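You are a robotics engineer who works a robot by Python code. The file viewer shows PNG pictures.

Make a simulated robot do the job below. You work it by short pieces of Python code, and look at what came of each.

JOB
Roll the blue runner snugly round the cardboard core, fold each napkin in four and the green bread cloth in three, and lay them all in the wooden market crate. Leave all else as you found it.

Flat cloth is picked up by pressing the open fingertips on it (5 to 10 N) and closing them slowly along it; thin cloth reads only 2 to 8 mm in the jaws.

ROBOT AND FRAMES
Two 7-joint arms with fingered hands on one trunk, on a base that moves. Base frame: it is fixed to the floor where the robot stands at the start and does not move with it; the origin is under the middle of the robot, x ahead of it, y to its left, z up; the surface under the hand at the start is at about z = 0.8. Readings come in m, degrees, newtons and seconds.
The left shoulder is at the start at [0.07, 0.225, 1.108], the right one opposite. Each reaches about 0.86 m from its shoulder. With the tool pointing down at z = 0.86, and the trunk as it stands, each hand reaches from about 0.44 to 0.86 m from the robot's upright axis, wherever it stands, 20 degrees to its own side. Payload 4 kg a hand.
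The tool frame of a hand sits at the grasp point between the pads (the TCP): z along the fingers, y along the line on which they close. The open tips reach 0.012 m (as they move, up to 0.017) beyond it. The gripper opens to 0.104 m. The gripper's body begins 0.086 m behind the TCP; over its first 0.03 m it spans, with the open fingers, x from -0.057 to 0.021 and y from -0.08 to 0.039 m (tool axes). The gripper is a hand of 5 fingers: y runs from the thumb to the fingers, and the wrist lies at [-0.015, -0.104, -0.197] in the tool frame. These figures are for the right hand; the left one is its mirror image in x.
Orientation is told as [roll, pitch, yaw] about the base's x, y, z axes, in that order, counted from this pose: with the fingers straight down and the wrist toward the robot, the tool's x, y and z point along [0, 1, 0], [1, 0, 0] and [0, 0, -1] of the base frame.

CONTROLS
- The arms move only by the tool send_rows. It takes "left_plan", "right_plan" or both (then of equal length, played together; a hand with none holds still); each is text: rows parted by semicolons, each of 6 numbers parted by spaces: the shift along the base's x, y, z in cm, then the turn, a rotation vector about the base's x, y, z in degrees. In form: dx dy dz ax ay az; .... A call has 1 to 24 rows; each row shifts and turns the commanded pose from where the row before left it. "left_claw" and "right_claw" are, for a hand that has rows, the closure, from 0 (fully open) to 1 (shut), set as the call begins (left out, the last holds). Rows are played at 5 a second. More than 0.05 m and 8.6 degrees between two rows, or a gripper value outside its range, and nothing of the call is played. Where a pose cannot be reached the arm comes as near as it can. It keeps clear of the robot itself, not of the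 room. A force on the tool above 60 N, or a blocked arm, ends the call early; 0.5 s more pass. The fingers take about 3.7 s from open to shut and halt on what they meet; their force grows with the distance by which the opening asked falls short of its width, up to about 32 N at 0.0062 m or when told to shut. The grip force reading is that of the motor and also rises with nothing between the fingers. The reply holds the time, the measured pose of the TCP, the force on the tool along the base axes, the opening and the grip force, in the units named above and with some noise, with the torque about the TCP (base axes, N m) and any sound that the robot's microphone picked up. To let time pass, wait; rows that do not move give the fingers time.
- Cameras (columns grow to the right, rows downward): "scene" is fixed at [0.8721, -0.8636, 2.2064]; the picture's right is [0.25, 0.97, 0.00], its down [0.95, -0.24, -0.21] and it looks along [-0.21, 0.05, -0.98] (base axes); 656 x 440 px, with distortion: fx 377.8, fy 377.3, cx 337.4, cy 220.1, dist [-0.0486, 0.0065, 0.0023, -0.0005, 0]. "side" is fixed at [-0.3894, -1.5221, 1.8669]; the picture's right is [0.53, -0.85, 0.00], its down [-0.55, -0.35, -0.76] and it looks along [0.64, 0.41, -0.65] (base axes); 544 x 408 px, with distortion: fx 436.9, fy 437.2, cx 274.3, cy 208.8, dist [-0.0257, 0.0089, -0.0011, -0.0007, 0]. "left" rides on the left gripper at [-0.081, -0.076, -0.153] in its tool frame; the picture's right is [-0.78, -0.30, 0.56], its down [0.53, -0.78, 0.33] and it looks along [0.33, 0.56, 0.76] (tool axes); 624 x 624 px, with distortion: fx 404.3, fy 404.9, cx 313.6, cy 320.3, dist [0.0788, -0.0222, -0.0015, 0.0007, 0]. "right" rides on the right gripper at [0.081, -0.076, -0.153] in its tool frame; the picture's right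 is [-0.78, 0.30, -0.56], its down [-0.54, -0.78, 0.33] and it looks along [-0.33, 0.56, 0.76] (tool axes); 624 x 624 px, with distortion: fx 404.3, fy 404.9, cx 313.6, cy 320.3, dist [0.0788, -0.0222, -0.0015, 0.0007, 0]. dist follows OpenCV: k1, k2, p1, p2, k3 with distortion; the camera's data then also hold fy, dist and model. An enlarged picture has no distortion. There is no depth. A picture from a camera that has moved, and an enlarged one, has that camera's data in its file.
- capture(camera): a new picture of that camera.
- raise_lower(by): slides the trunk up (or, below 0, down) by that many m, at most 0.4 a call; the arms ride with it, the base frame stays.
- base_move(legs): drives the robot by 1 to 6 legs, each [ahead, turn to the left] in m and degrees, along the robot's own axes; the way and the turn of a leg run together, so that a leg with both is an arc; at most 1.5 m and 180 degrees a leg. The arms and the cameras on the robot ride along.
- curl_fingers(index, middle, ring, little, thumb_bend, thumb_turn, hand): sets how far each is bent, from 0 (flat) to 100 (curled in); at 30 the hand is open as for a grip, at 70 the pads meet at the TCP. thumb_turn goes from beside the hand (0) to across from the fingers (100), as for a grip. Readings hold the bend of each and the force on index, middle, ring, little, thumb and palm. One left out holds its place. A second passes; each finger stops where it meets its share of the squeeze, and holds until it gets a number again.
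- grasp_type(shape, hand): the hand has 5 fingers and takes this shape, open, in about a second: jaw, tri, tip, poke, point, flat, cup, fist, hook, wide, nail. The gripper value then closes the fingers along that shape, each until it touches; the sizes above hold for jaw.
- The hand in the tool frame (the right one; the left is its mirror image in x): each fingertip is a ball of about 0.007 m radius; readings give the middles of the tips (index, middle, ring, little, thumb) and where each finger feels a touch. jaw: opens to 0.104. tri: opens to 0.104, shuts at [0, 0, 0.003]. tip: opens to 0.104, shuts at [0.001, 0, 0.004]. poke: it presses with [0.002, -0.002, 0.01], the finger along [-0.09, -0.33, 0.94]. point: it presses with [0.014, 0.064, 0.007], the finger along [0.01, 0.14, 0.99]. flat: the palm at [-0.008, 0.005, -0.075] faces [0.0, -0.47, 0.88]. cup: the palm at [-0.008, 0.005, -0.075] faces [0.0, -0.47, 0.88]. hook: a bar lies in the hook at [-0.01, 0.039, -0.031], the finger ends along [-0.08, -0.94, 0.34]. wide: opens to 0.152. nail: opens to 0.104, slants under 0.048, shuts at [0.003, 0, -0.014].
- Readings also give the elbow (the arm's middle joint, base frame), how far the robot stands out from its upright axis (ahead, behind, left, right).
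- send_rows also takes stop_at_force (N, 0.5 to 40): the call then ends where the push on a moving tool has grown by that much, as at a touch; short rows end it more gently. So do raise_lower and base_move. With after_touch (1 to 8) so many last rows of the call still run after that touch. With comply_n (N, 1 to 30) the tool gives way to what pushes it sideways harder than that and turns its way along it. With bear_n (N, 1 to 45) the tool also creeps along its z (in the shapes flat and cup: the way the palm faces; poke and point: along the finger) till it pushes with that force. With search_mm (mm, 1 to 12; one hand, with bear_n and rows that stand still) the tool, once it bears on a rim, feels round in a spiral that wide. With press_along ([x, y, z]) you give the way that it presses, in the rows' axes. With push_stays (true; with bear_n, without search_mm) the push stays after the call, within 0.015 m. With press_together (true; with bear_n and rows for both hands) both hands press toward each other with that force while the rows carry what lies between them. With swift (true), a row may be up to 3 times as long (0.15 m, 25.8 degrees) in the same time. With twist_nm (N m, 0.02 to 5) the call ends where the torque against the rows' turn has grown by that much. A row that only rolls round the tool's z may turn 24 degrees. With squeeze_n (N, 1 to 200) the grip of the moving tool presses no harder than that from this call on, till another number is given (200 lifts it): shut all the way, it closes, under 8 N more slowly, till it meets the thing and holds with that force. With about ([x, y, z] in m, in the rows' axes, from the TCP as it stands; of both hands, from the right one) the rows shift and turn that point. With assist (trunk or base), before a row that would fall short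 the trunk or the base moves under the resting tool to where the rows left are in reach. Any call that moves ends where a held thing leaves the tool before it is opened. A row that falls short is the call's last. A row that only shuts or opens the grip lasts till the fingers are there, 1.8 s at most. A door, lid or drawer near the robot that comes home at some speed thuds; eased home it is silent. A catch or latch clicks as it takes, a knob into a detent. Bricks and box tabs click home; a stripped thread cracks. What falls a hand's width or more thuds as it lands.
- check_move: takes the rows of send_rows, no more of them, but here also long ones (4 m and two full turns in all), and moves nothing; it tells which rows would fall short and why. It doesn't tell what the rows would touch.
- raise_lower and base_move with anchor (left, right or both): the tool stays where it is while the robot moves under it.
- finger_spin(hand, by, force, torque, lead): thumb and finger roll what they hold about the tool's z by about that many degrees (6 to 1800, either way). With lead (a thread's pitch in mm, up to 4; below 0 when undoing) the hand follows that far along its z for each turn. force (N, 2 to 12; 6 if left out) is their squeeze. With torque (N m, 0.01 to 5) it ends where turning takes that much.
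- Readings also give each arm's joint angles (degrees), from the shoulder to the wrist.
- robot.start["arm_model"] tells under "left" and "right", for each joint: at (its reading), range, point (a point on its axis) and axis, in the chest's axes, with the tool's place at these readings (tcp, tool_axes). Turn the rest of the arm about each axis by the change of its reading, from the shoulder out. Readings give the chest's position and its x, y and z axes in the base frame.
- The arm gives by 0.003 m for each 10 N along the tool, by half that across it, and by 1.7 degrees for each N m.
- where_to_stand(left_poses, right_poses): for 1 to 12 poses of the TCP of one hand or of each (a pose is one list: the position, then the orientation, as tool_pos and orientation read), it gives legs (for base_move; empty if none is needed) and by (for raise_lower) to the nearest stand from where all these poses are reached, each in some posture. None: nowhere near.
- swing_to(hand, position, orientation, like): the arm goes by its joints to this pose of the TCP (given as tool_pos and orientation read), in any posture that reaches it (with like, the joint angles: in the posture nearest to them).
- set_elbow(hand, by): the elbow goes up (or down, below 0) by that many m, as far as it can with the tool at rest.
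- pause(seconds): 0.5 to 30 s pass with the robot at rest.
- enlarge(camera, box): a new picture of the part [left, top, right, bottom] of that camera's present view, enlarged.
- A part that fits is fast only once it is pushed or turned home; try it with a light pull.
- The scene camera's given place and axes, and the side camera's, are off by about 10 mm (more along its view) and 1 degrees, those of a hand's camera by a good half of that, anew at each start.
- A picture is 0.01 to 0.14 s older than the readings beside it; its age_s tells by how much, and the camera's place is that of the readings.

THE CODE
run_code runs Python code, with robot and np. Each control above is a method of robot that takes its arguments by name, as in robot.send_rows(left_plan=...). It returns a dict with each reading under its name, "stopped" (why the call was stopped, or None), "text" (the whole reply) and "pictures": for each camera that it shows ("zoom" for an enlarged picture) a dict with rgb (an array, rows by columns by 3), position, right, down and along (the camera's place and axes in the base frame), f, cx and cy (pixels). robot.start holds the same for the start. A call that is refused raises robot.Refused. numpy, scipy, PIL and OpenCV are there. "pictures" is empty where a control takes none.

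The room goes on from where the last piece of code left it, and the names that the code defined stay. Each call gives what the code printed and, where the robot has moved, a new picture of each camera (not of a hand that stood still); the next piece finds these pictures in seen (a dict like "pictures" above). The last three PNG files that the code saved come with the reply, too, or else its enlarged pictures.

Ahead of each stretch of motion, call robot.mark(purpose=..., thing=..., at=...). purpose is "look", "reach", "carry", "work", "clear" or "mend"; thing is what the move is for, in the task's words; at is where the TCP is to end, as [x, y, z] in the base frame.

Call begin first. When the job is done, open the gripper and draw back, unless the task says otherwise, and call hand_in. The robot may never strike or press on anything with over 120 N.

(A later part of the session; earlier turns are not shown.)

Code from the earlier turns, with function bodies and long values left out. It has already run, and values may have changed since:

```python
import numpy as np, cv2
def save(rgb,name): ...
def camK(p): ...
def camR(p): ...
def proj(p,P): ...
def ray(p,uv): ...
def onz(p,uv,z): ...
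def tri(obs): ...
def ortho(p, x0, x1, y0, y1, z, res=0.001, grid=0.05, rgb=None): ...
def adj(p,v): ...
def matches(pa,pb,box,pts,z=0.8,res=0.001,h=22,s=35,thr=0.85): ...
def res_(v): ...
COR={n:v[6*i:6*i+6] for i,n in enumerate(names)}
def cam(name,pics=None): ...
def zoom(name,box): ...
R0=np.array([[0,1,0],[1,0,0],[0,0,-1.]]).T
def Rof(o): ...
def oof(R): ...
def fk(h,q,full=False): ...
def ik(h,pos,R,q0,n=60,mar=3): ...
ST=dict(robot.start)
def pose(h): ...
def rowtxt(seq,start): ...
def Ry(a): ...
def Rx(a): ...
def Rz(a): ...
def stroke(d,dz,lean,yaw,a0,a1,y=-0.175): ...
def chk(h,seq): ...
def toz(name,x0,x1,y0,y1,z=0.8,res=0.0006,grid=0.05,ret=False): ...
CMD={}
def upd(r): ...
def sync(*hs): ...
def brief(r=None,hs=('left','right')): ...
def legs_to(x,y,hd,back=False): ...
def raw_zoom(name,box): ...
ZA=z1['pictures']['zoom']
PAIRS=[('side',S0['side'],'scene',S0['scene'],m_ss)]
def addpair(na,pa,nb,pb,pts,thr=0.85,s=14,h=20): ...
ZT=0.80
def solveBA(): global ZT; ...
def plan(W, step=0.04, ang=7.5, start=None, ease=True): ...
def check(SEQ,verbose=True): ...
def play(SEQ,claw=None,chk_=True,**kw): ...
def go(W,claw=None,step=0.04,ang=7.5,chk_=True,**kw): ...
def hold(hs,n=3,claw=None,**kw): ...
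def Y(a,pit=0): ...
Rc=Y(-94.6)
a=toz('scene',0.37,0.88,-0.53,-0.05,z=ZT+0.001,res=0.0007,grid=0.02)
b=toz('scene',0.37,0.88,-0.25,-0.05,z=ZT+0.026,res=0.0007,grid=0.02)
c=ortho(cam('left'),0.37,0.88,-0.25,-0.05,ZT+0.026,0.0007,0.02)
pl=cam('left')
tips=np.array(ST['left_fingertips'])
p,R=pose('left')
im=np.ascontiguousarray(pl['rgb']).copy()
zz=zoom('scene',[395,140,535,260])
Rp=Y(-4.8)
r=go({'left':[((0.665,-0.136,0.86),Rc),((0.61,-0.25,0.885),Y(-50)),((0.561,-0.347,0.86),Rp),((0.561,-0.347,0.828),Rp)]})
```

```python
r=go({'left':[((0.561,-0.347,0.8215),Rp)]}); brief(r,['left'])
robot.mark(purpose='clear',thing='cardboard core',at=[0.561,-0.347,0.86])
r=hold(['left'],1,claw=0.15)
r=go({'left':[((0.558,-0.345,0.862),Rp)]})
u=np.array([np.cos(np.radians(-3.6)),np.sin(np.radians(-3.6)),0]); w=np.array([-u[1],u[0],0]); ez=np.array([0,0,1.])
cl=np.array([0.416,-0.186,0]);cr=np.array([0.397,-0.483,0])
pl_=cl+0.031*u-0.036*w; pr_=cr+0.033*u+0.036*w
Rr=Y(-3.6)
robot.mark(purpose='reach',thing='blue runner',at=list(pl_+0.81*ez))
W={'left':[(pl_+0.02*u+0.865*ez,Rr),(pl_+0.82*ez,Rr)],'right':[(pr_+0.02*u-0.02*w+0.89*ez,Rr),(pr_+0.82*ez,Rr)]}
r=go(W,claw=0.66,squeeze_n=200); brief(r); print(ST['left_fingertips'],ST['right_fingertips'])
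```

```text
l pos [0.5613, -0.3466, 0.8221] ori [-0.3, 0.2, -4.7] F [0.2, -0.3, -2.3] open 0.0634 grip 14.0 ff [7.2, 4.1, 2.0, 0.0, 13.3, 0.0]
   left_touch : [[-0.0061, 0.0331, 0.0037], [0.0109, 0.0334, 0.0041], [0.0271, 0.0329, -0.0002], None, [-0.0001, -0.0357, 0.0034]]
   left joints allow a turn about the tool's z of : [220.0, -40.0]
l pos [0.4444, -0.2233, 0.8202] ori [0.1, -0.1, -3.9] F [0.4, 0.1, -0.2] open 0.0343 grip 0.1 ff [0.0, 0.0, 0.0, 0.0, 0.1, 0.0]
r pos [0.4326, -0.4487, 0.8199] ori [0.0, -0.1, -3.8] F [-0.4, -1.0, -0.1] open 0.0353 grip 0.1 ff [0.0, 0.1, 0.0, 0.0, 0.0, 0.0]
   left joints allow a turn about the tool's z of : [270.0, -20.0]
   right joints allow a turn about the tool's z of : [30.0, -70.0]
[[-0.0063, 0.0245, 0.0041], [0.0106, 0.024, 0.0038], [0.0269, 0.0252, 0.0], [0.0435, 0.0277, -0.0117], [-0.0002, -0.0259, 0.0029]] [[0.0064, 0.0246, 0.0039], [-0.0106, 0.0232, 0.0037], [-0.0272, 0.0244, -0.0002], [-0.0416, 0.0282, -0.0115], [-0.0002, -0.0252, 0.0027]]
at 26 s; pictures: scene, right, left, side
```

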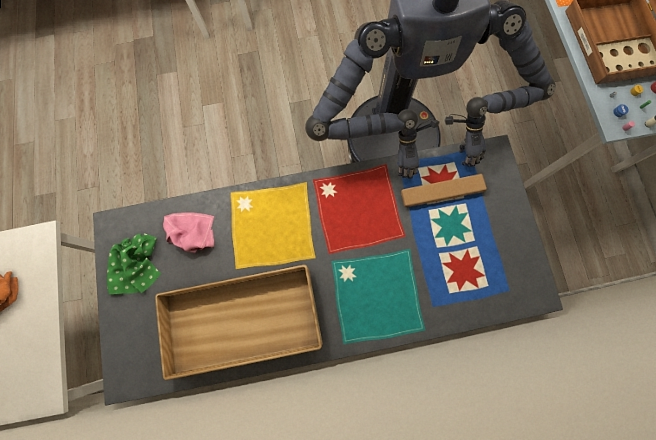

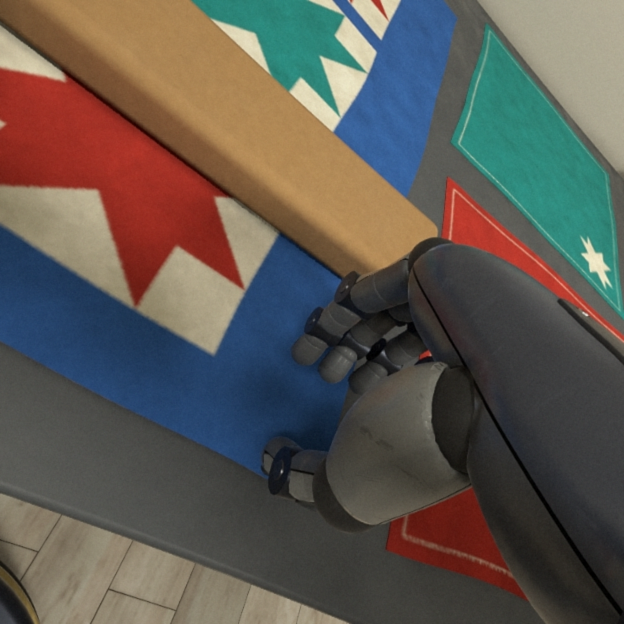

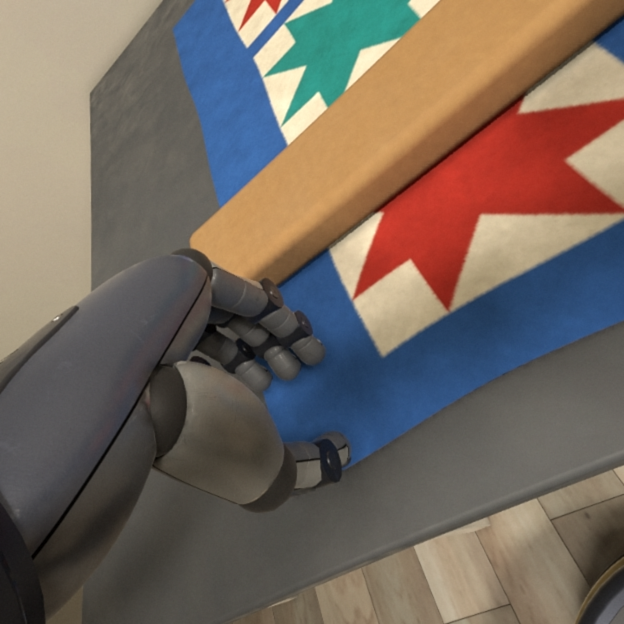

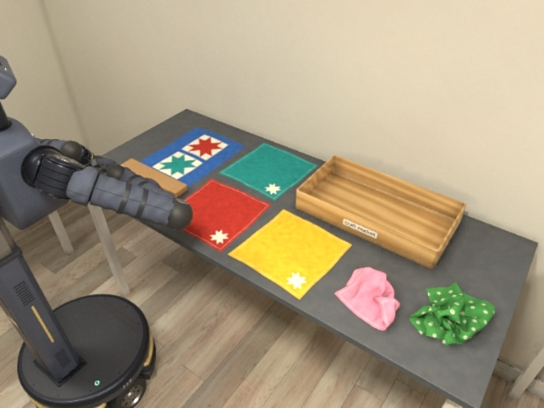

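```python
S3=dict(seen)
addpair('right',S3['right'],'scene',ZA,[(0.442,-0.405),(0.465,-0.372),(0.47,-0.33)],s=12,h=16,thr=0.8)
addpair('left',S3['left'],'scene',ZA,[(0.465,-0.30),(0.47,-0.335),(0.46,-0.37)],s=12,h=16,thr=0.8)
solveBA()
def tipsW(h):
    p,R=pose(h); return p+np.array(ST[h+'_fingertips'])@R.T
def mark_on(im,P,x1,y1,res,col=(255,0,255),r=0.007):
    for p in np.atleast_2d(P): cv2.circle(im,(int(round((y1-p[1])/res)),int(round((x1-p[0])/res))),max(2,int(r/res)),col,1,cv2.LINE_AA)
    return im
def handview(h,half=0.08,z=None,res=0.0004,c=None,grid=0.02):
    c=pose(h)[0] if c is None else c
    im=ortho(cam(h),c[0]-half,c[0]+half,c[1]-half,c[1]+half,ZT if z is None else z,res,grid)
    im=mark_on(im,tipsW(h)[[0,1,2,4]],c[0]+half,c[1]+half,res)
    n=int(2*half/res)-1
    return im[:n,:n]
save(np.hstack([handview('left'),handview('right')]),'a.png')
robot.mark(purpose='reach',thing='blue runner',at=list(pl_+0.808*ez))
r=go({'left':[(pl_+0.812*ez,Rr)],'right':[(pr_+0.812*ez,Rr)]}); brief(r)
r=hold(['left','right'],6,bear_n=7); brief(r); print(r['text'][:300]); print(tipsW('left'),tipsW('right'))
```

```text
right scene [[0.442, -0.405, 0.0, 0.0, 0.984], [0.465, -0.372, 0.0, 0.0, 0.972], [0.47, -0.33, 0.0, 0.0, 0.949]]
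left scene [[0.465, -0.3, 0.0, -0.001, 0.943], [0.47, -0.335, 0.0, -0.001, 0.974]]
scene [-0.57 -0.32 -0.66] [ 0.0033  0.0015 -0.0048]
side [ 0.22 -0.16 -0.21] [ 0.0002  0.0028 -0.0103]
right [ 0.36  0.04 -0.12] [0.0055 0.0016 0.0092]
left [0.31 0.16 0.11] [ 0.0029 -0.0019 -0.0039]
z 0.7970574665649753 rms 0.5528085751289645
l pos [0.4445, -0.223, 0.8128] ori [0.1, -0.2, -3.8] F [-0.3, 0.1, 2.4] open 0.0347 grip 0.2 ff [0.1, 0.1, 0.1, 0.0, 0.0, 0.0]
r pos [0.4324, -0.4489, 0.8126] ori [0.0, 0.0, -3.8] F [-1.4, -0.6, 0.7] open 0.0353 grip 0.1 ff [0.0, 0.1, 0.0, 0.1, 0.0, 0.0]
   left joints allow a turn about the tool's z of : [270.0, -30.0]
   right joints allow a turn about the tool's z of : [290.0, -70.0]
l pos [0.4451, -0.2234, 0.8121] ori [0.0, -0.5, -3.8] F [1.2, -0.1, 5.8] open 0.03 grip 3.1 ff [0.0, 0.1, 0.1, 0.0, 0.0, 0.0]
r pos [0.4323, -0.4486, 0.8124] ori [0.1, 0.0, -3.8] F [-0.4, -0.4, 6.0] open 0.0356 grip 0.0 ff [0.0, 0.0, 0.0, 0.1, 0.0, 0.0]
   left_mean force : [0.22, -0.05, 5.77]
   right_mean force : [-0.63, -0.64, 6.3]
   left joints allow a turn about the tool's z of : [270.0, -30.0]
   right joints allow a turn about the tool's z of : [290.0, -70.0]
time: 28.3
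left_tool_pos: [0.4451, -0.2234, 0.8121]
left_orientation: [0.0, -0.5, -3.8]
left_ft_force: [1.2, -0.1, 5.8]
left_mean force: [0.22, -0.05, 5.77]
left_moment: [0.16, -0.05, -0.07]
left_opening: 0.03
left_grip_force: 3.1
left_shape: jaw
left_bend: [58.0, 59.0, 61.0, 61.0, 61.0, 100.0]
left
[[ 0.46654931 -0.2314392   0.80819127]
 [ 0.46799083 -0.21419683  0.80869387]
 [ 0.46608656 -0.19723333  0.81146758]
 [ 0.46971358 -0.18163943  0.82459064]
 [ 0.42983175 -0.22268655  0.80996656]] [[ 0.45727052 -0.44383763  0.80851118]
 [ 0.45474692 -0.46070779  0.80868151]
 [ 0.45484369 -0.47735759  0.81255253]
 [ 0.45767968 -0.49199743  0.82382738]
 [ 0.40710897 -0.44612015  0.8096014 ]]
at 28 s; pictures: scene, right, left, side, a.png
```

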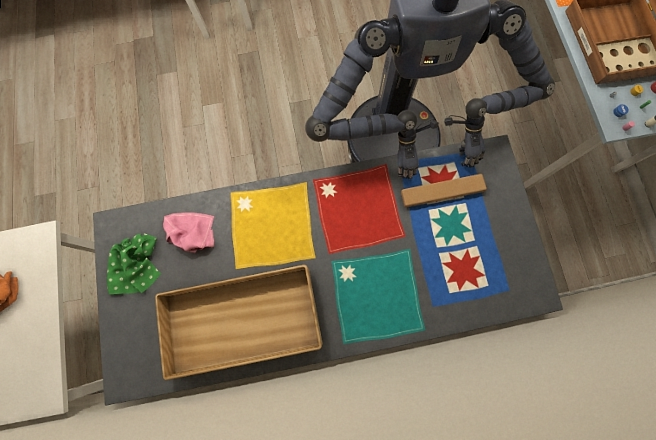

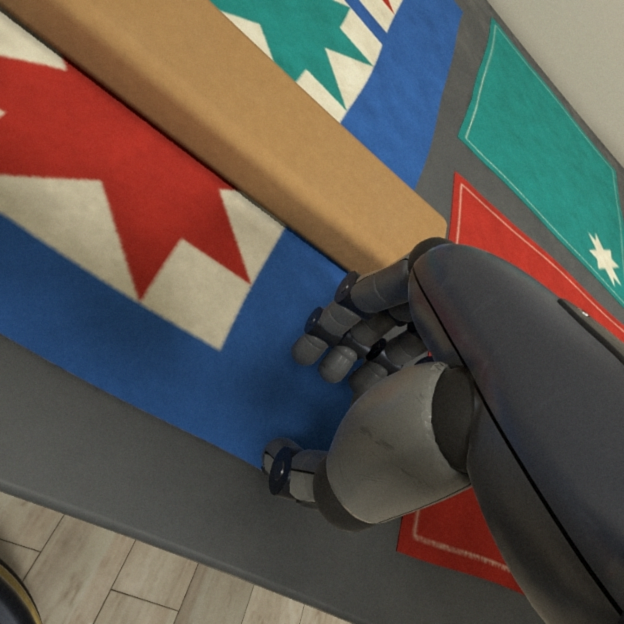

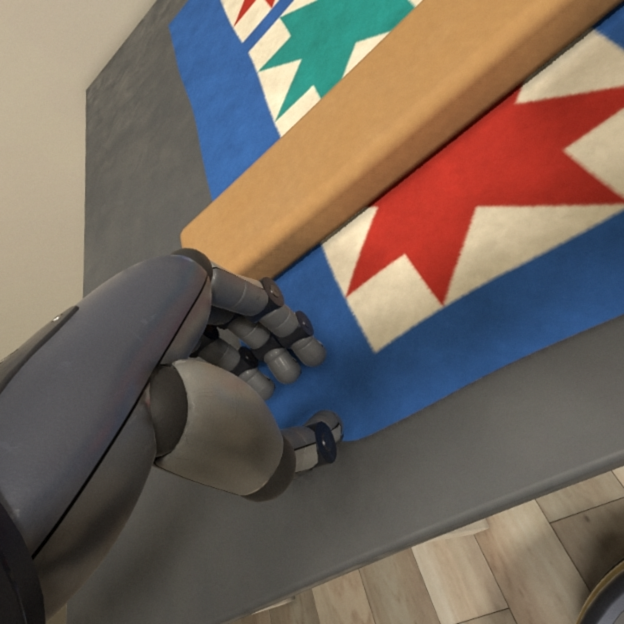

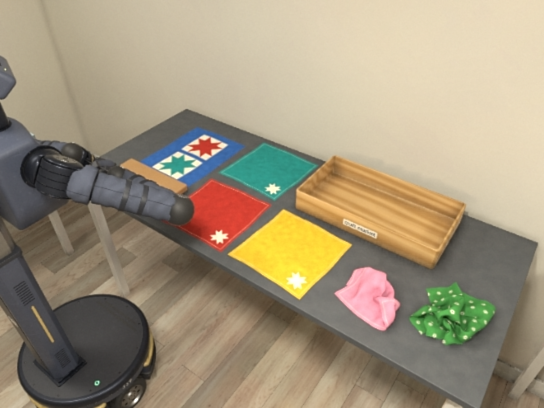

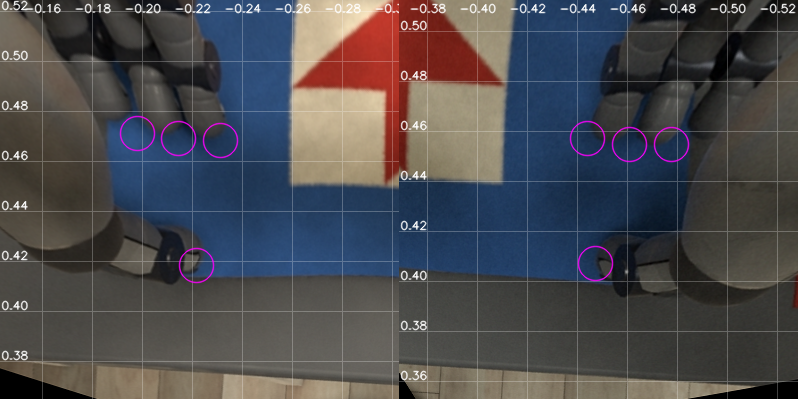

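```python
sync()
def lin(h,d,n,extra=0):
    p,R=CMD[h]; return [(p+np.array(d)*(i+1)/n,R) for i in range(n)]+[(p+np.array(d),R)]*extra
robot.mark(purpose='reach',thing='blue runner',at=list(pl_+0.01*u+0.812*ez))
r=play({'left':lin('left',0.006*u,6,4),'right':lin('right',0.012*u,6,4)},claw=1.0,chk_=False,bear_n=7); brief(r)
print(ST['left_fingertips'],ST['right_fingertips'])
sync()
robot.mark(purpose='work',thing='blue runner',at=list(pl_+0.02*u+0.85*ez))
r=play({h:lin(h,0.008*u+0.035*ez,3) for h in ('left','right')}); brief(r)
```

```text
STOPPED stopped in row 10 (left hand): the held thing left the tool; the commanded pose is now the measured one
STOPPED stopped in row 10 (left hand): the held thing left the tool; the commanded pose is now the measured one
l pos [0.4494, -0.2246, 0.8128] ori [-0.2, -0.4, -3.8] F [-1.7, 1.2, 5.6] open 0.0 grip 0.0 ff [0.0, 0.1, 0.0, 0.0, 0.0, 0.0]
r pos [0.4427, -0.4491, 0.8128] ori [0.0, 0.1, -3.8] F [0.3, -0.6, 0.2] open 0.0 grip 32.1 ff [0.0, 0.0, 0.0, 0.0, 0.0, 0.0]
   left_mean force : [0.15, -1.42, 6.53]
   right_mean force : [-0.76, -0.64, 7.88]
   left joints allow a turn about the tool's z of : [260.0, -30.0]
   right joints allow a turn about the tool's z of : [290.0, -70.0]
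   stopped in row 10 (left hand) : the held thing left the tool; the commanded pose is now the measured one
[[-0.0083, 0.0059, 0.004], [0.0107, 0.0022, 0.003], [0.0279, -0.0004, 0.0013], [0.0433, 0.0018, -0.0121], [0.0009, 0.0096, -0.0007]] [[0.0074, 0.0012, 0.0037], [-0.009, 0.0016, 0.002], [-0.0267, 0.0001, 0.0007], [-0.0434, 0.0021, -0.012], [-0.0005, -0.0081, 0.0024]]
l pos [0.4593, -0.2249, 0.8439] ori [0.0, -0.2, -3.8] F [-0.5, 0.4, 0.1] open 0.0 grip 2.9 ff [0.0, 0.0, 0.0, 0.0, 0.0, 0.0]
r pos [0.4519, -0.4498, 0.8475] ori [0.0, 0.1, -3.8] F [0.5, -1.0, 0.0] open 0.0 grip 32.2 ff [0.0, 0.0, 0.0, 0.1, 0.1, 0.1]
   left joints allow a turn about the tool's z of : [260.0, -20.0]
   right joints allow a turn about the tool's z of : [290.0, -60.0]
at 33 s; pictures: scene, right, left, side
```

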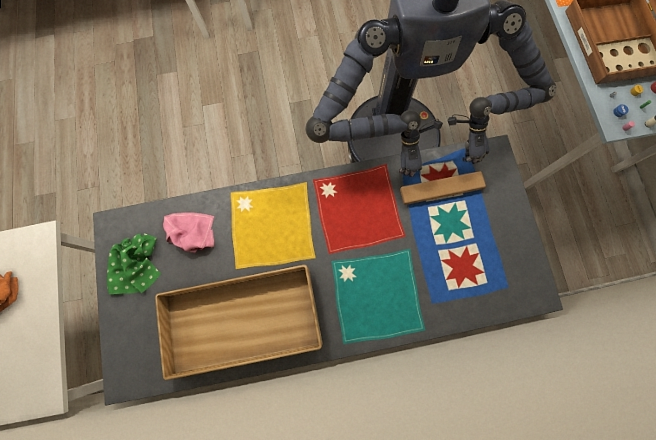

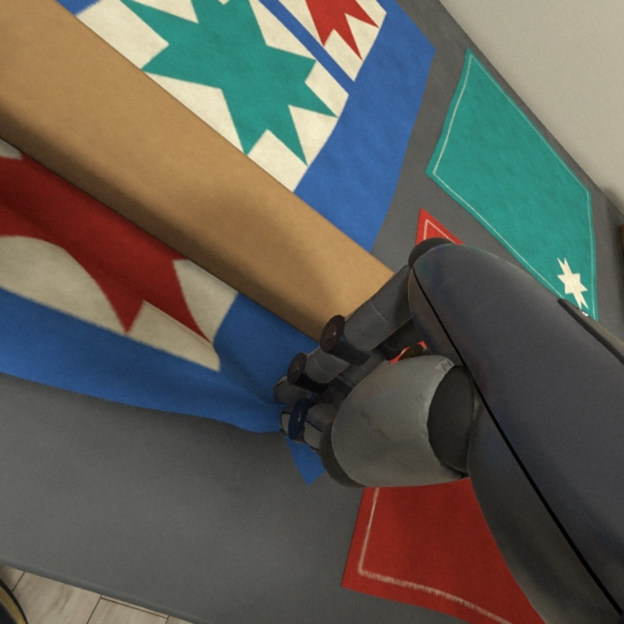

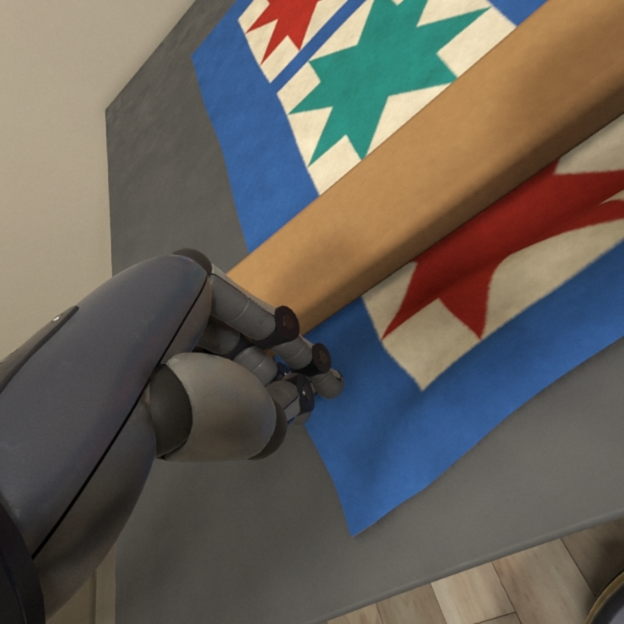

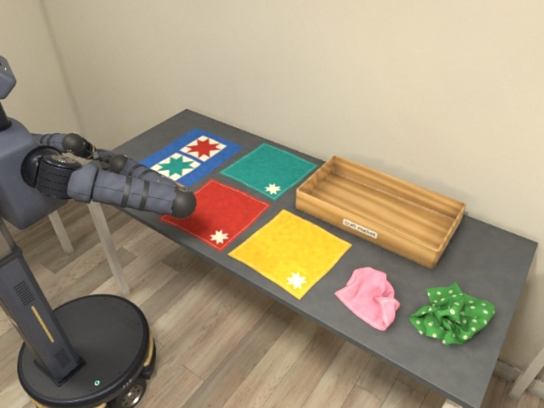

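```python
save(np.hstack([handview('left',0.11,res=0.0005),handview('right',0.11,res=0.0005)]),'a.png')
save(toz('scene',0.36,1.02,-0.56,-0.12,z=ZT+0.001,res=0.0008,grid=0.02),'b.png')
print(ST['left_fingertips'],ST['left_bend'],ST['right_fingertips'],ST['right_bend'])
zr=robot.enlarge(camera='right',box=[220,330,380,490]); save(zr['pictures']['zoom']['rgb'],'c.png')
```

```text
[[-0.0094, 0.0017, 0.0028], [0.0114, -0.0006, 0.0018], [0.0278, 0.0035, -0.0004], [0.0429, 0.0059, -0.0124], [0.0019, 0.0076, -0.0025]] [71.0, 72.0, 71.0, 71.0, 76.0, 100.0] [[0.0064, 0.0018, 0.0036], [-0.0101, 0.002, 0.0029], [-0.0267, 0.0001, 0.0007], [-0.0434, 0.0021, -0.012], [-0.0013, -0.0069, 0.003]] [70.0, 71.0, 72.0, 72.0, 71.0, 100.0]
at 34 s; pictures: a.png, b.png, c.png
```

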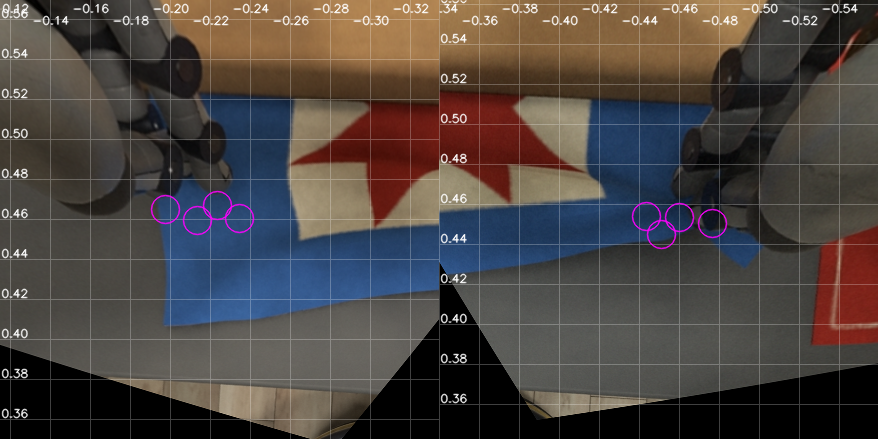

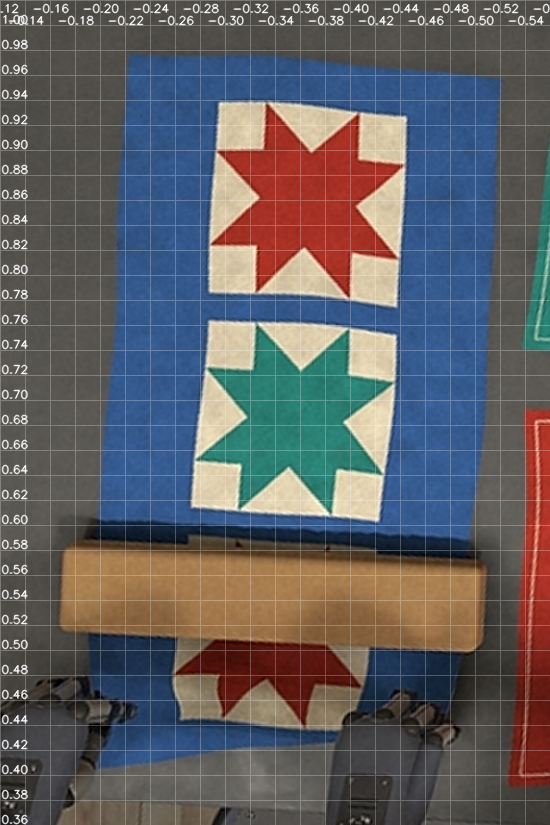

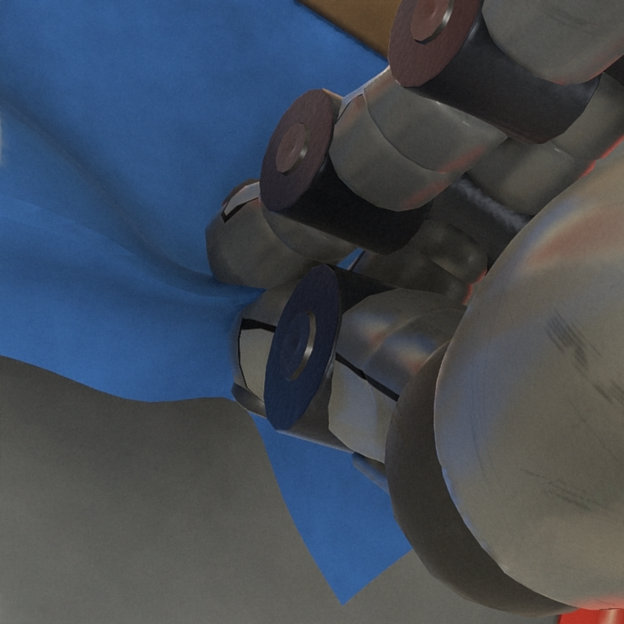

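```python
sync('left')
pl2=np.array([0.441,-0.226,0])
robot.mark(purpose='mend',thing='blue runner',at=list(pl2+0.812*ez))
r=go({'left':[(pl2+0.835*ez,Rr)]},claw=0.6,step=0.004)
r=go({'left':[(pl2+0.8135*ez,Rr)]},step=0.01); brief(r,['left']); print(ST['left_fingertips'])
r=hold(['left'],4,bear_n=5); brief(r,['left']); print(ST['left_fingertips'])
```

```text
l pos [0.4406, -0.2265, 0.8138] ori [-0.1, -0.2, -3.8] F [0.6, -0.4, -0.3] open 0.0413 grip 0.0 ff [0.0, 0.0, 0.1, 0.1, 0.0, 0.1]
   left joints allow a turn about the tool's z of : [270.0, -20.0]
[[-0.0065, 0.0277, 0.0043], [0.0114, 0.028, 0.0045], [0.0272, 0.028, 0.0006], [0.042, 0.0298, -0.0114], [0.0003, -0.0281, 0.0033]]
l pos [0.4405, -0.2271, 0.8125] ori [-0.1, -0.2, -3.8] F [-0.1, 0.2, 4.3] open 0.0393 grip 8.9 ff [0.0, 0.0, 0.0, 0.0, 0.0, 0.0]
   left_mean force : [0.43, 0.14, 3.69]
   right_mean force : [0.38, -0.95, -0.12]
   left joints allow a turn about the tool's z of : [270.0, -20.0]
[[-0.0061, 0.0261, 0.0041], [0.0111, 0.0272, 0.0027], [0.027, 0.0235, 0.0012], [0.0419, 0.0254, -0.0117], [0.0004, -0.0247, 0.0021]]
at 38 s; pictures: scene, left, side
```

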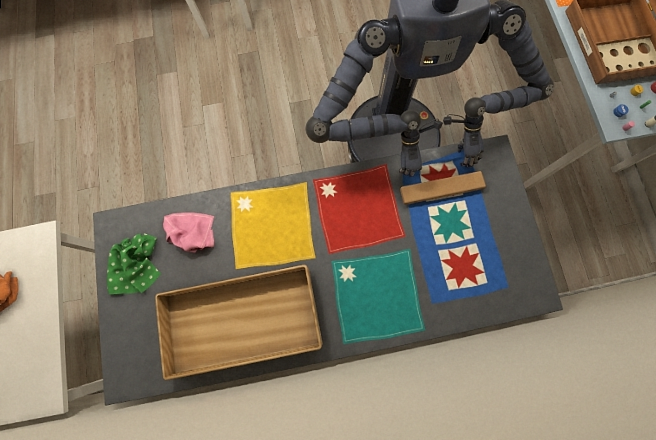

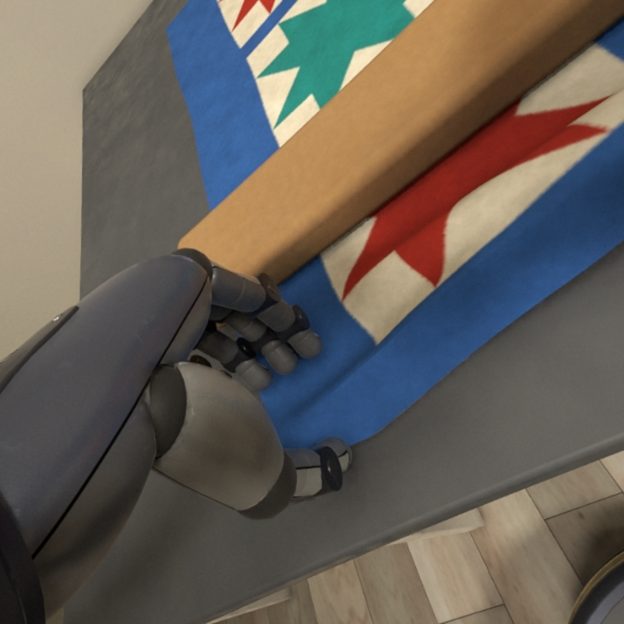

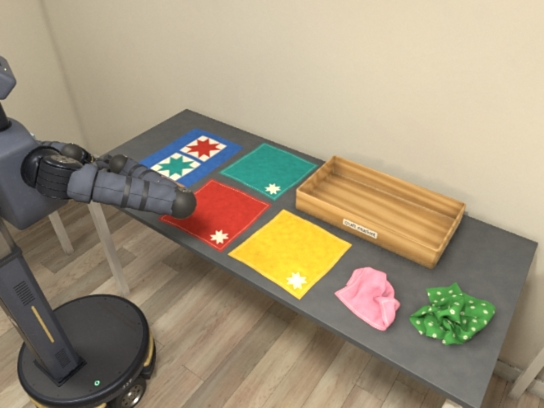

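```python
sync('left')
r=play({'left':lin('left',0.012*u,7,3)},claw=1.0,chk_=False,bear_n=5,squeeze_n=16); brief(r,['left'])
print(ST['left_fingertips'],ST['left_bend'])
sync('left')
r=play({'left':lin('left',0.008*u+0.035*ez,3)}); brief(r,['left']);print(ST['left_fingertips'],ST['left_bend'])
```

```text
l pos [0.4524, -0.228, 0.8118] ori [-0.2, -0.4, -3.9] F [-0.5, -0.5, 4.5] open 0.0086 grip 15.7 ff [0.0, 0.0, 0.0, 0.1, 0.1, 0.0]
   left_mean force : [-0.57, 0.36, 6.04]
   right_mean force : [0.41, -0.97, -0.09]
   left joints allow a turn about the tool's z of : [260.0, -30.0]
[[-0.0049, 0.0108, 0.0026], [0.01, 0.0087, 0.0019], [0.0269, 0.0063, -0.0001], [0.0421, 0.0077, -0.0124], [-0.0023, -0.002, 0.0002]] [69.0, 70.0, 70.0, 70.0, 68.0, 100.0]
l pos [0.4609, -0.2279, 0.8453] ori [0.0, -0.2, -3.8] F [0.9, 0.3, -0.7] open 0.0079 grip 15.9 ff [0.1, 0.0, 0.0, 0.0, 0.1, 0.0]
   left joints allow a turn about the tool's z of : [260.0, -20.0]
[[-0.0049, 0.0108, 0.0026], [0.0112, 0.0075, 0.0025], [0.0272, 0.0051, -0.0002], [0.0421, 0.0077, -0.0124], [-0.0023, -0.002, 0.0002]] [69.0, 70.0, 70.0, 70.0, 68.0, 100.0]
at 42 s; pictures: scene, left, side
```

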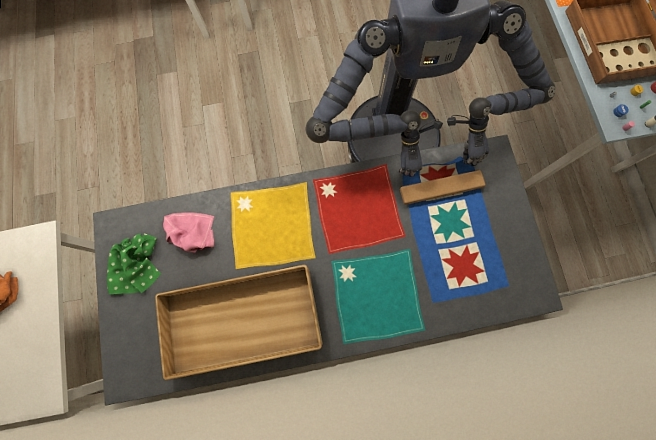

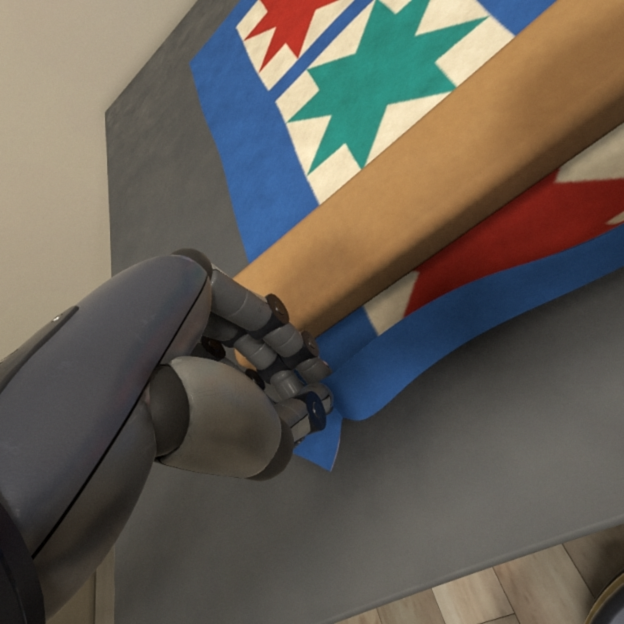

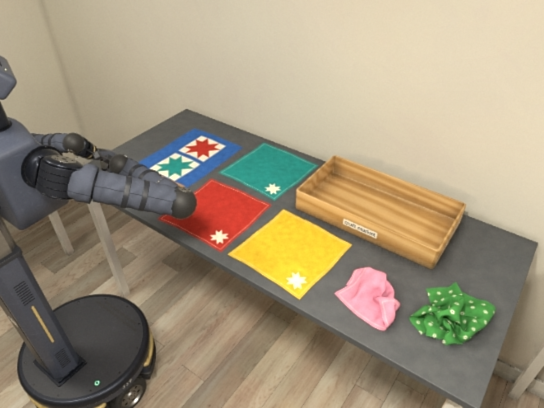

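```python
sync()
save(toz('scene',0.40,0.68,-0.54,-0.14,z=ZT+0.02,res=0.0005,grid=0.02),'a.png')
nl=np.array([0.522,-0.231,0]); nr=np.array([0.512,-0.453,0])
robot.mark(purpose='work',thing='blue runner',at=list(nl+0.048*u+0.84*ez))
arc=[(-0.035,0.862,8),(0.0,0.872,18),(0.025,0.864,28),(0.042,0.846,35)]
W={'left':[(nl+a*u+z*ez,Y(-3.6,p)) for a,z,p in arc],'right':[(nr+a*u+z*ez,Y(-3.6,p)) for a,z,p in arc]}
r=go(W,step=0.015,ang=5); brief(r)
```

```text
l pos [0.5633, -0.2339, 0.8478] ori [-0.3, 35.3, -3.7] F [-0.2, 2.9, 1.8] open 0.004 grip 15.8 ff [3.9, 0.0, 0.0, 0.1, 0.0, 0.0]
r pos [0.5534, -0.4553, 0.8464] ori [0.1, 35.0, -3.2] F [0.1, 0.7, 0.7] open 0.0 grip 31.6 ff [0.1, 0.0, 0.0, 0.0, 0.0, 0.2]
   left_touch : [[-0.0033, 0.0108, 0.0123], None, None, None, None]
   left joints allow a turn about the tool's z of : [110.0, -100.0]
   right joints allow a turn about the tool's z of : [100.0, -30.0]
at 45 s; pictures: scene, right, left, side, a.png
```

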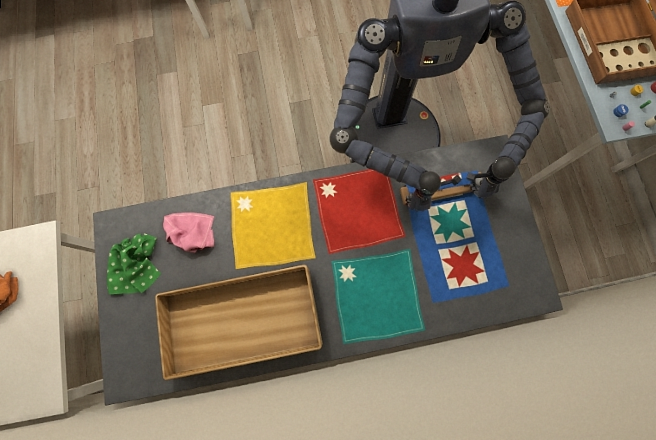

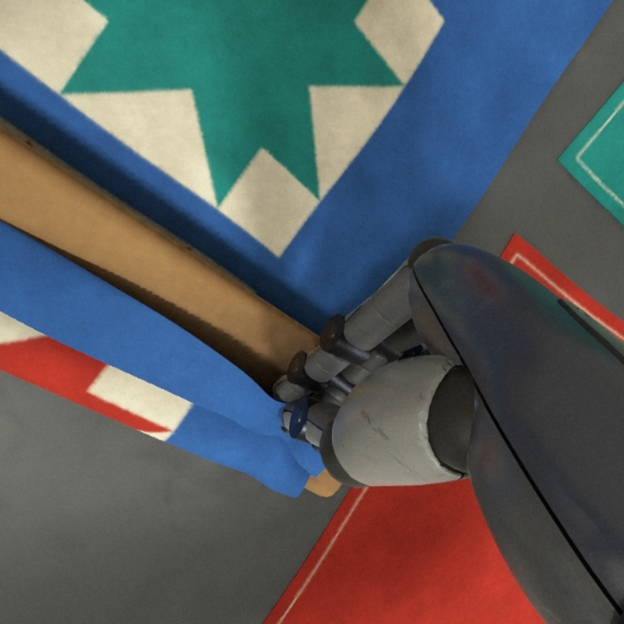

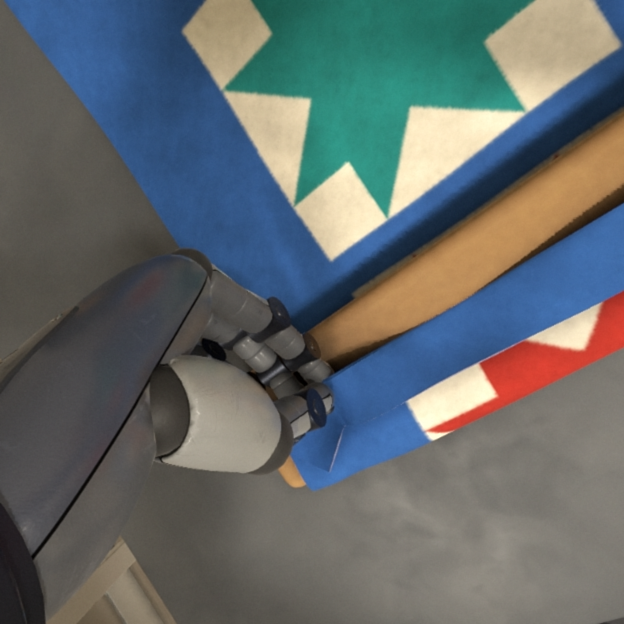

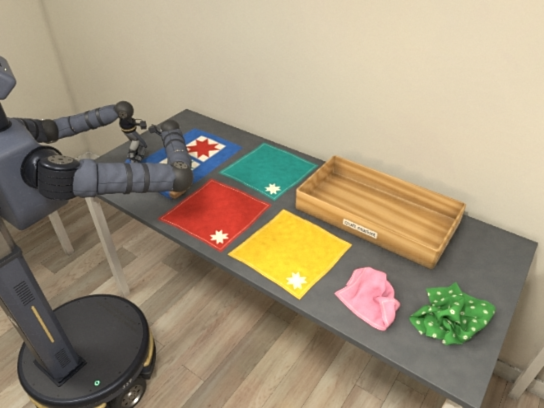

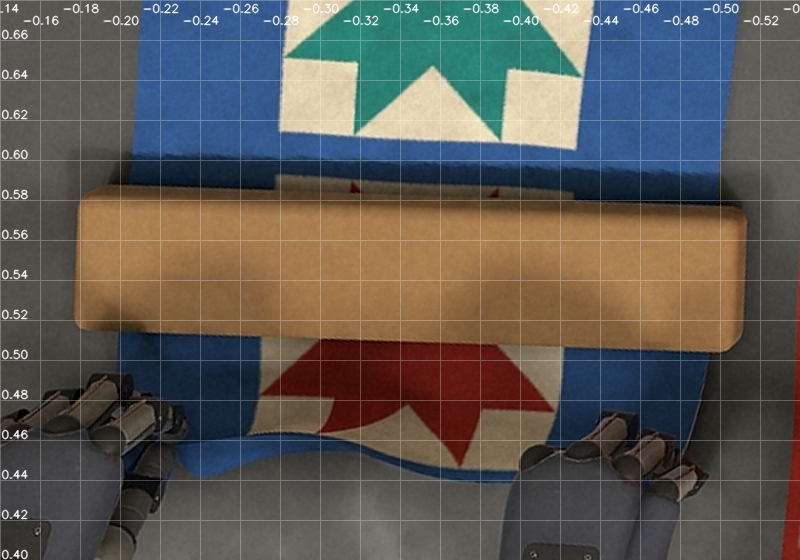

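```python
save(np.vstack([ortho(cam('left'),0.46,0.66,-0.54,-0.14,0.826,0.0005,0.02),ortho(cam('right'),0.46,0.66,-0.54,-0.14,0.826,0.0005,0.02)]),'a.png')
save(toz('scene',0.44,0.68,-0.54,-0.14,z=0.826,res=0.0005,grid=0.02),'b.png')
save(zoom('side',[120,140,200,200])['rgb'],'c.png')
```

```text
at 45 s; pictures: a.png, b.png, c.png
```

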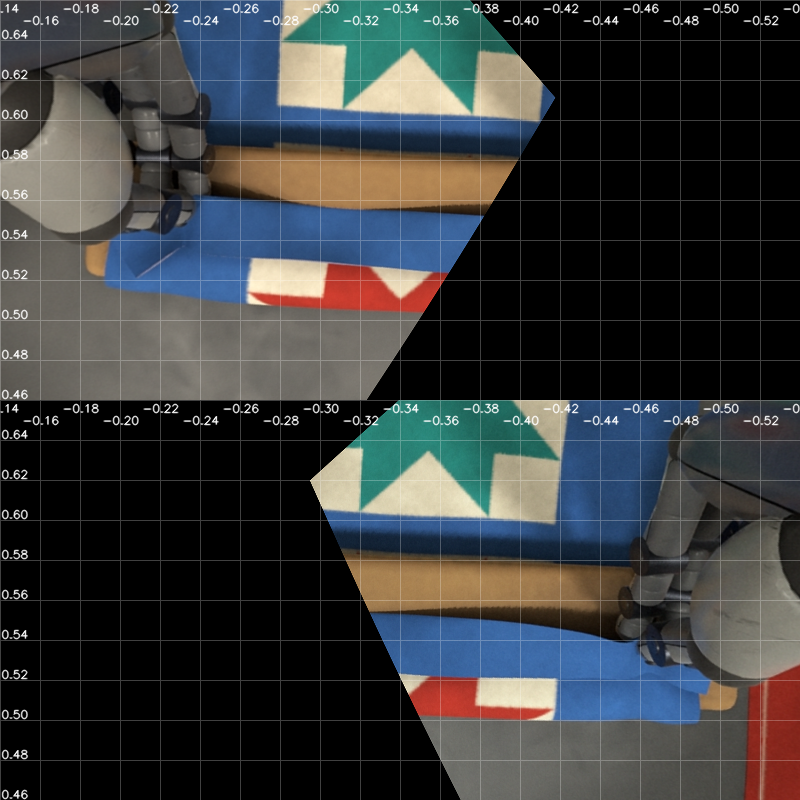

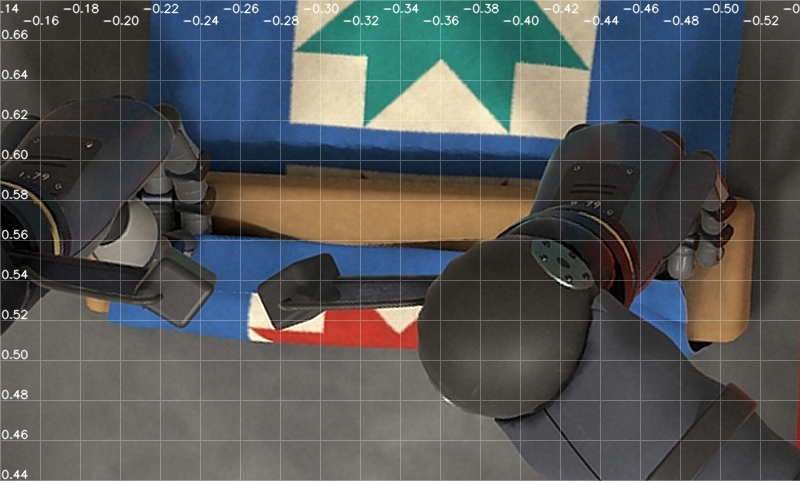

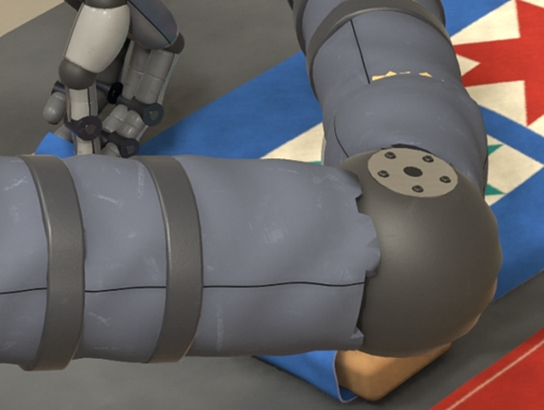

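```python
robot.mark(purpose='clear',thing='blue runner',at=list(nl+0.09*u+0.88*ez))
r=play({h:lin(h,0.004*ez+0.004*u,4) for h in ('left','right')},claw=0.72); brief(r)
save(np.vstack([ortho(cam('left'),0.46,0.66,-0.54,-0.14,0.83,0.0005,0.02),ortho(cam('right'),0.46,0.66,-0.54,-0.14,0.83,0.0005,0.02)]),'a.png')
```

```text
l pos [0.5663, -0.235, 0.8539] ori [-0.3, 34.7, -3.6] F [-2.5, 2.0, 7.1] open 0.03 grip 0.0 ff [2.7, 5.7, 0.0, 0.0, 0.0, 0.1]
r pos [0.5567, -0.4553, 0.8545] ori [0.2, 34.4, -3.3] F [-0.3, -0.6, 7.8] open 0.036 grip 0.0 ff [3.8, 3.9, 0.1, 0.0, 0.1, 0.0]
   left_touch : [[-0.0092, 0.0231, 0.012], [0.0112, 0.04, -0.0004], None, None, None]
   right_touch : [[0.0093, 0.0259, 0.01], [-0.0114, 0.0426, -0.0002], None, None, None]
   left joints allow a turn about the tool's z of : [110.0, -90.0]
   right joints allow a turn about the tool's z of : [100.0, -30.0]
at 47 s; pictures: scene, right, left, side, a.png
```

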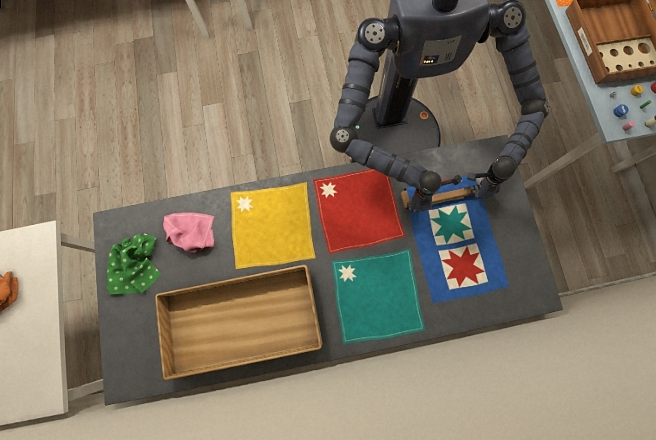

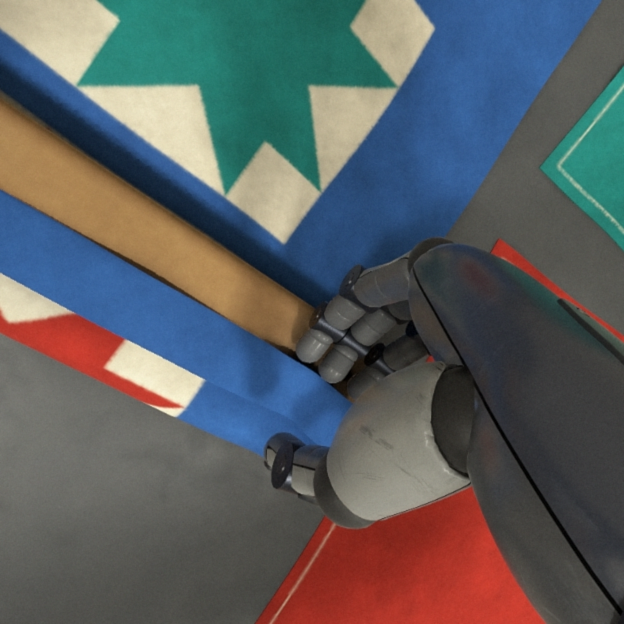

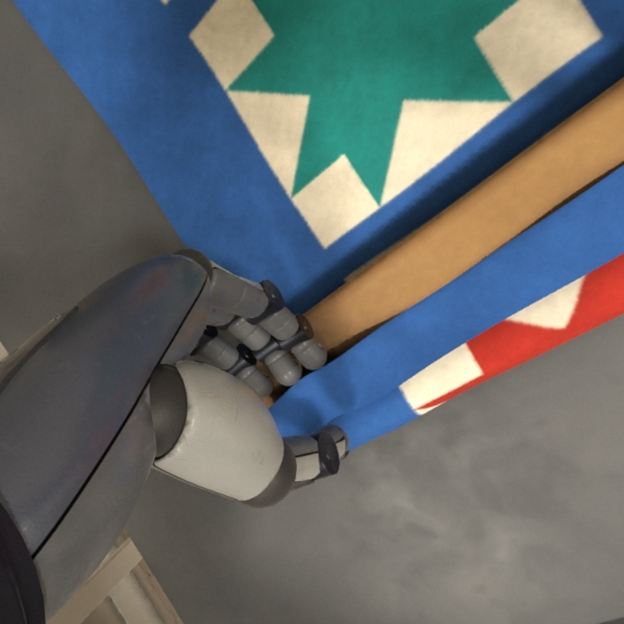

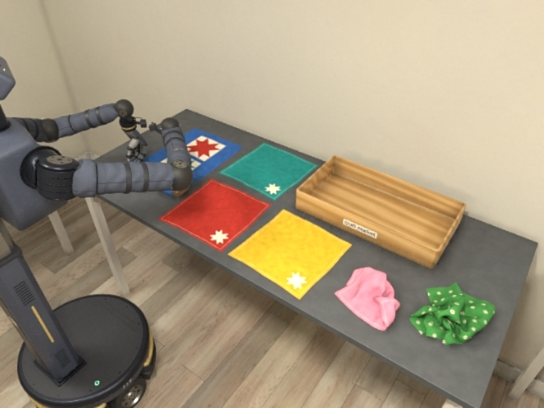

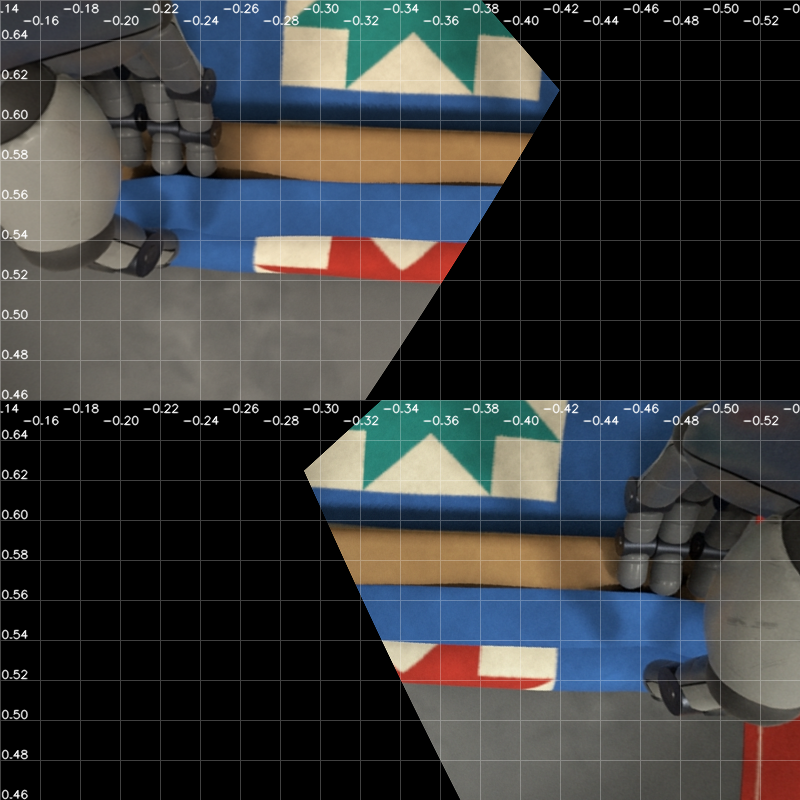

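```python
sync()
HD=-3.0
def Rend(h,a,lean=25,hd=None):
    return Rz(HD if hd is None else hd)@Ry(a)@Rx(lean if h=='right' else -lean)@R0
pL,RL=CMD['left'];pR,RR=CMD['right']
robot.mark(purpose='reach',thing='cardboard core',at=[0.55,-0.15,0.87])
W={'left':[(pL+0.025*ez,RL),(np.array([0.555,-0.15,0.885]),Rend('left',-25))],'right':[(pR+0.025*ez,RR),(np.array([0.535,-0.545,0.885]),Rend('right',-25))]}
r=go(W)
for h in ('left','right'): r=upd(robot.grasp_type(shape='poke',hand=h))
brief(r); print(ST['left_fingertips'],ST['right_fingertips'],ST['right_bend'])
save(toz('scene',0.44,0.68,-0.56,-0.12,z=0.828,res=0.0005,grid=0.02),'a.png')
save(np.vstack([ortho(cam('left'),0.46,0.66,-0.56,-0.12,0.828,0.0005,0.02),ortho(cam('right'),0.46,0.66,-0.56,-0.12,0.828,0.0005,0.02)]),'b.png')
```

```text
l pos [0.5561, -0.1483, 0.8805] ori [-24.9, -24.5, -2.9] F [0.6, -0.3, 1.1] open 0.0 grip 0.0 ff [0.0, 0.0, 0.0, 0.0, 0.0, 0.0]
r pos [0.5363, -0.5456, 0.8806] ori [24.9, -24.2, -2.8] F [-0.8, 0.0, 0.3] open 0.0 grip 0.0 ff [0.0, 0.0, 0.0, 0.1, 0.0, 0.0]
[[-0.0021, 0.0004, 0.0025], [0.0093, -0.0048, -0.0477], [0.0251, -0.007, -0.055], [0.0371, -0.0077, -0.062], [-0.0058, -0.0034, -0.0416]] [[0.0021, 0.0062, 0.0047], [-0.0093, -0.0032, -0.041], [-0.0257, -0.0084, -0.0497], [-0.0379, -0.0077, -0.0561], [0.0102, 0.0013, -0.0387]] [67.0, 90.0, 92.0, 92.0, 100.0, 94.0]
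at 53 s; pictures: scene, right, left, side, a.png, b.png
```

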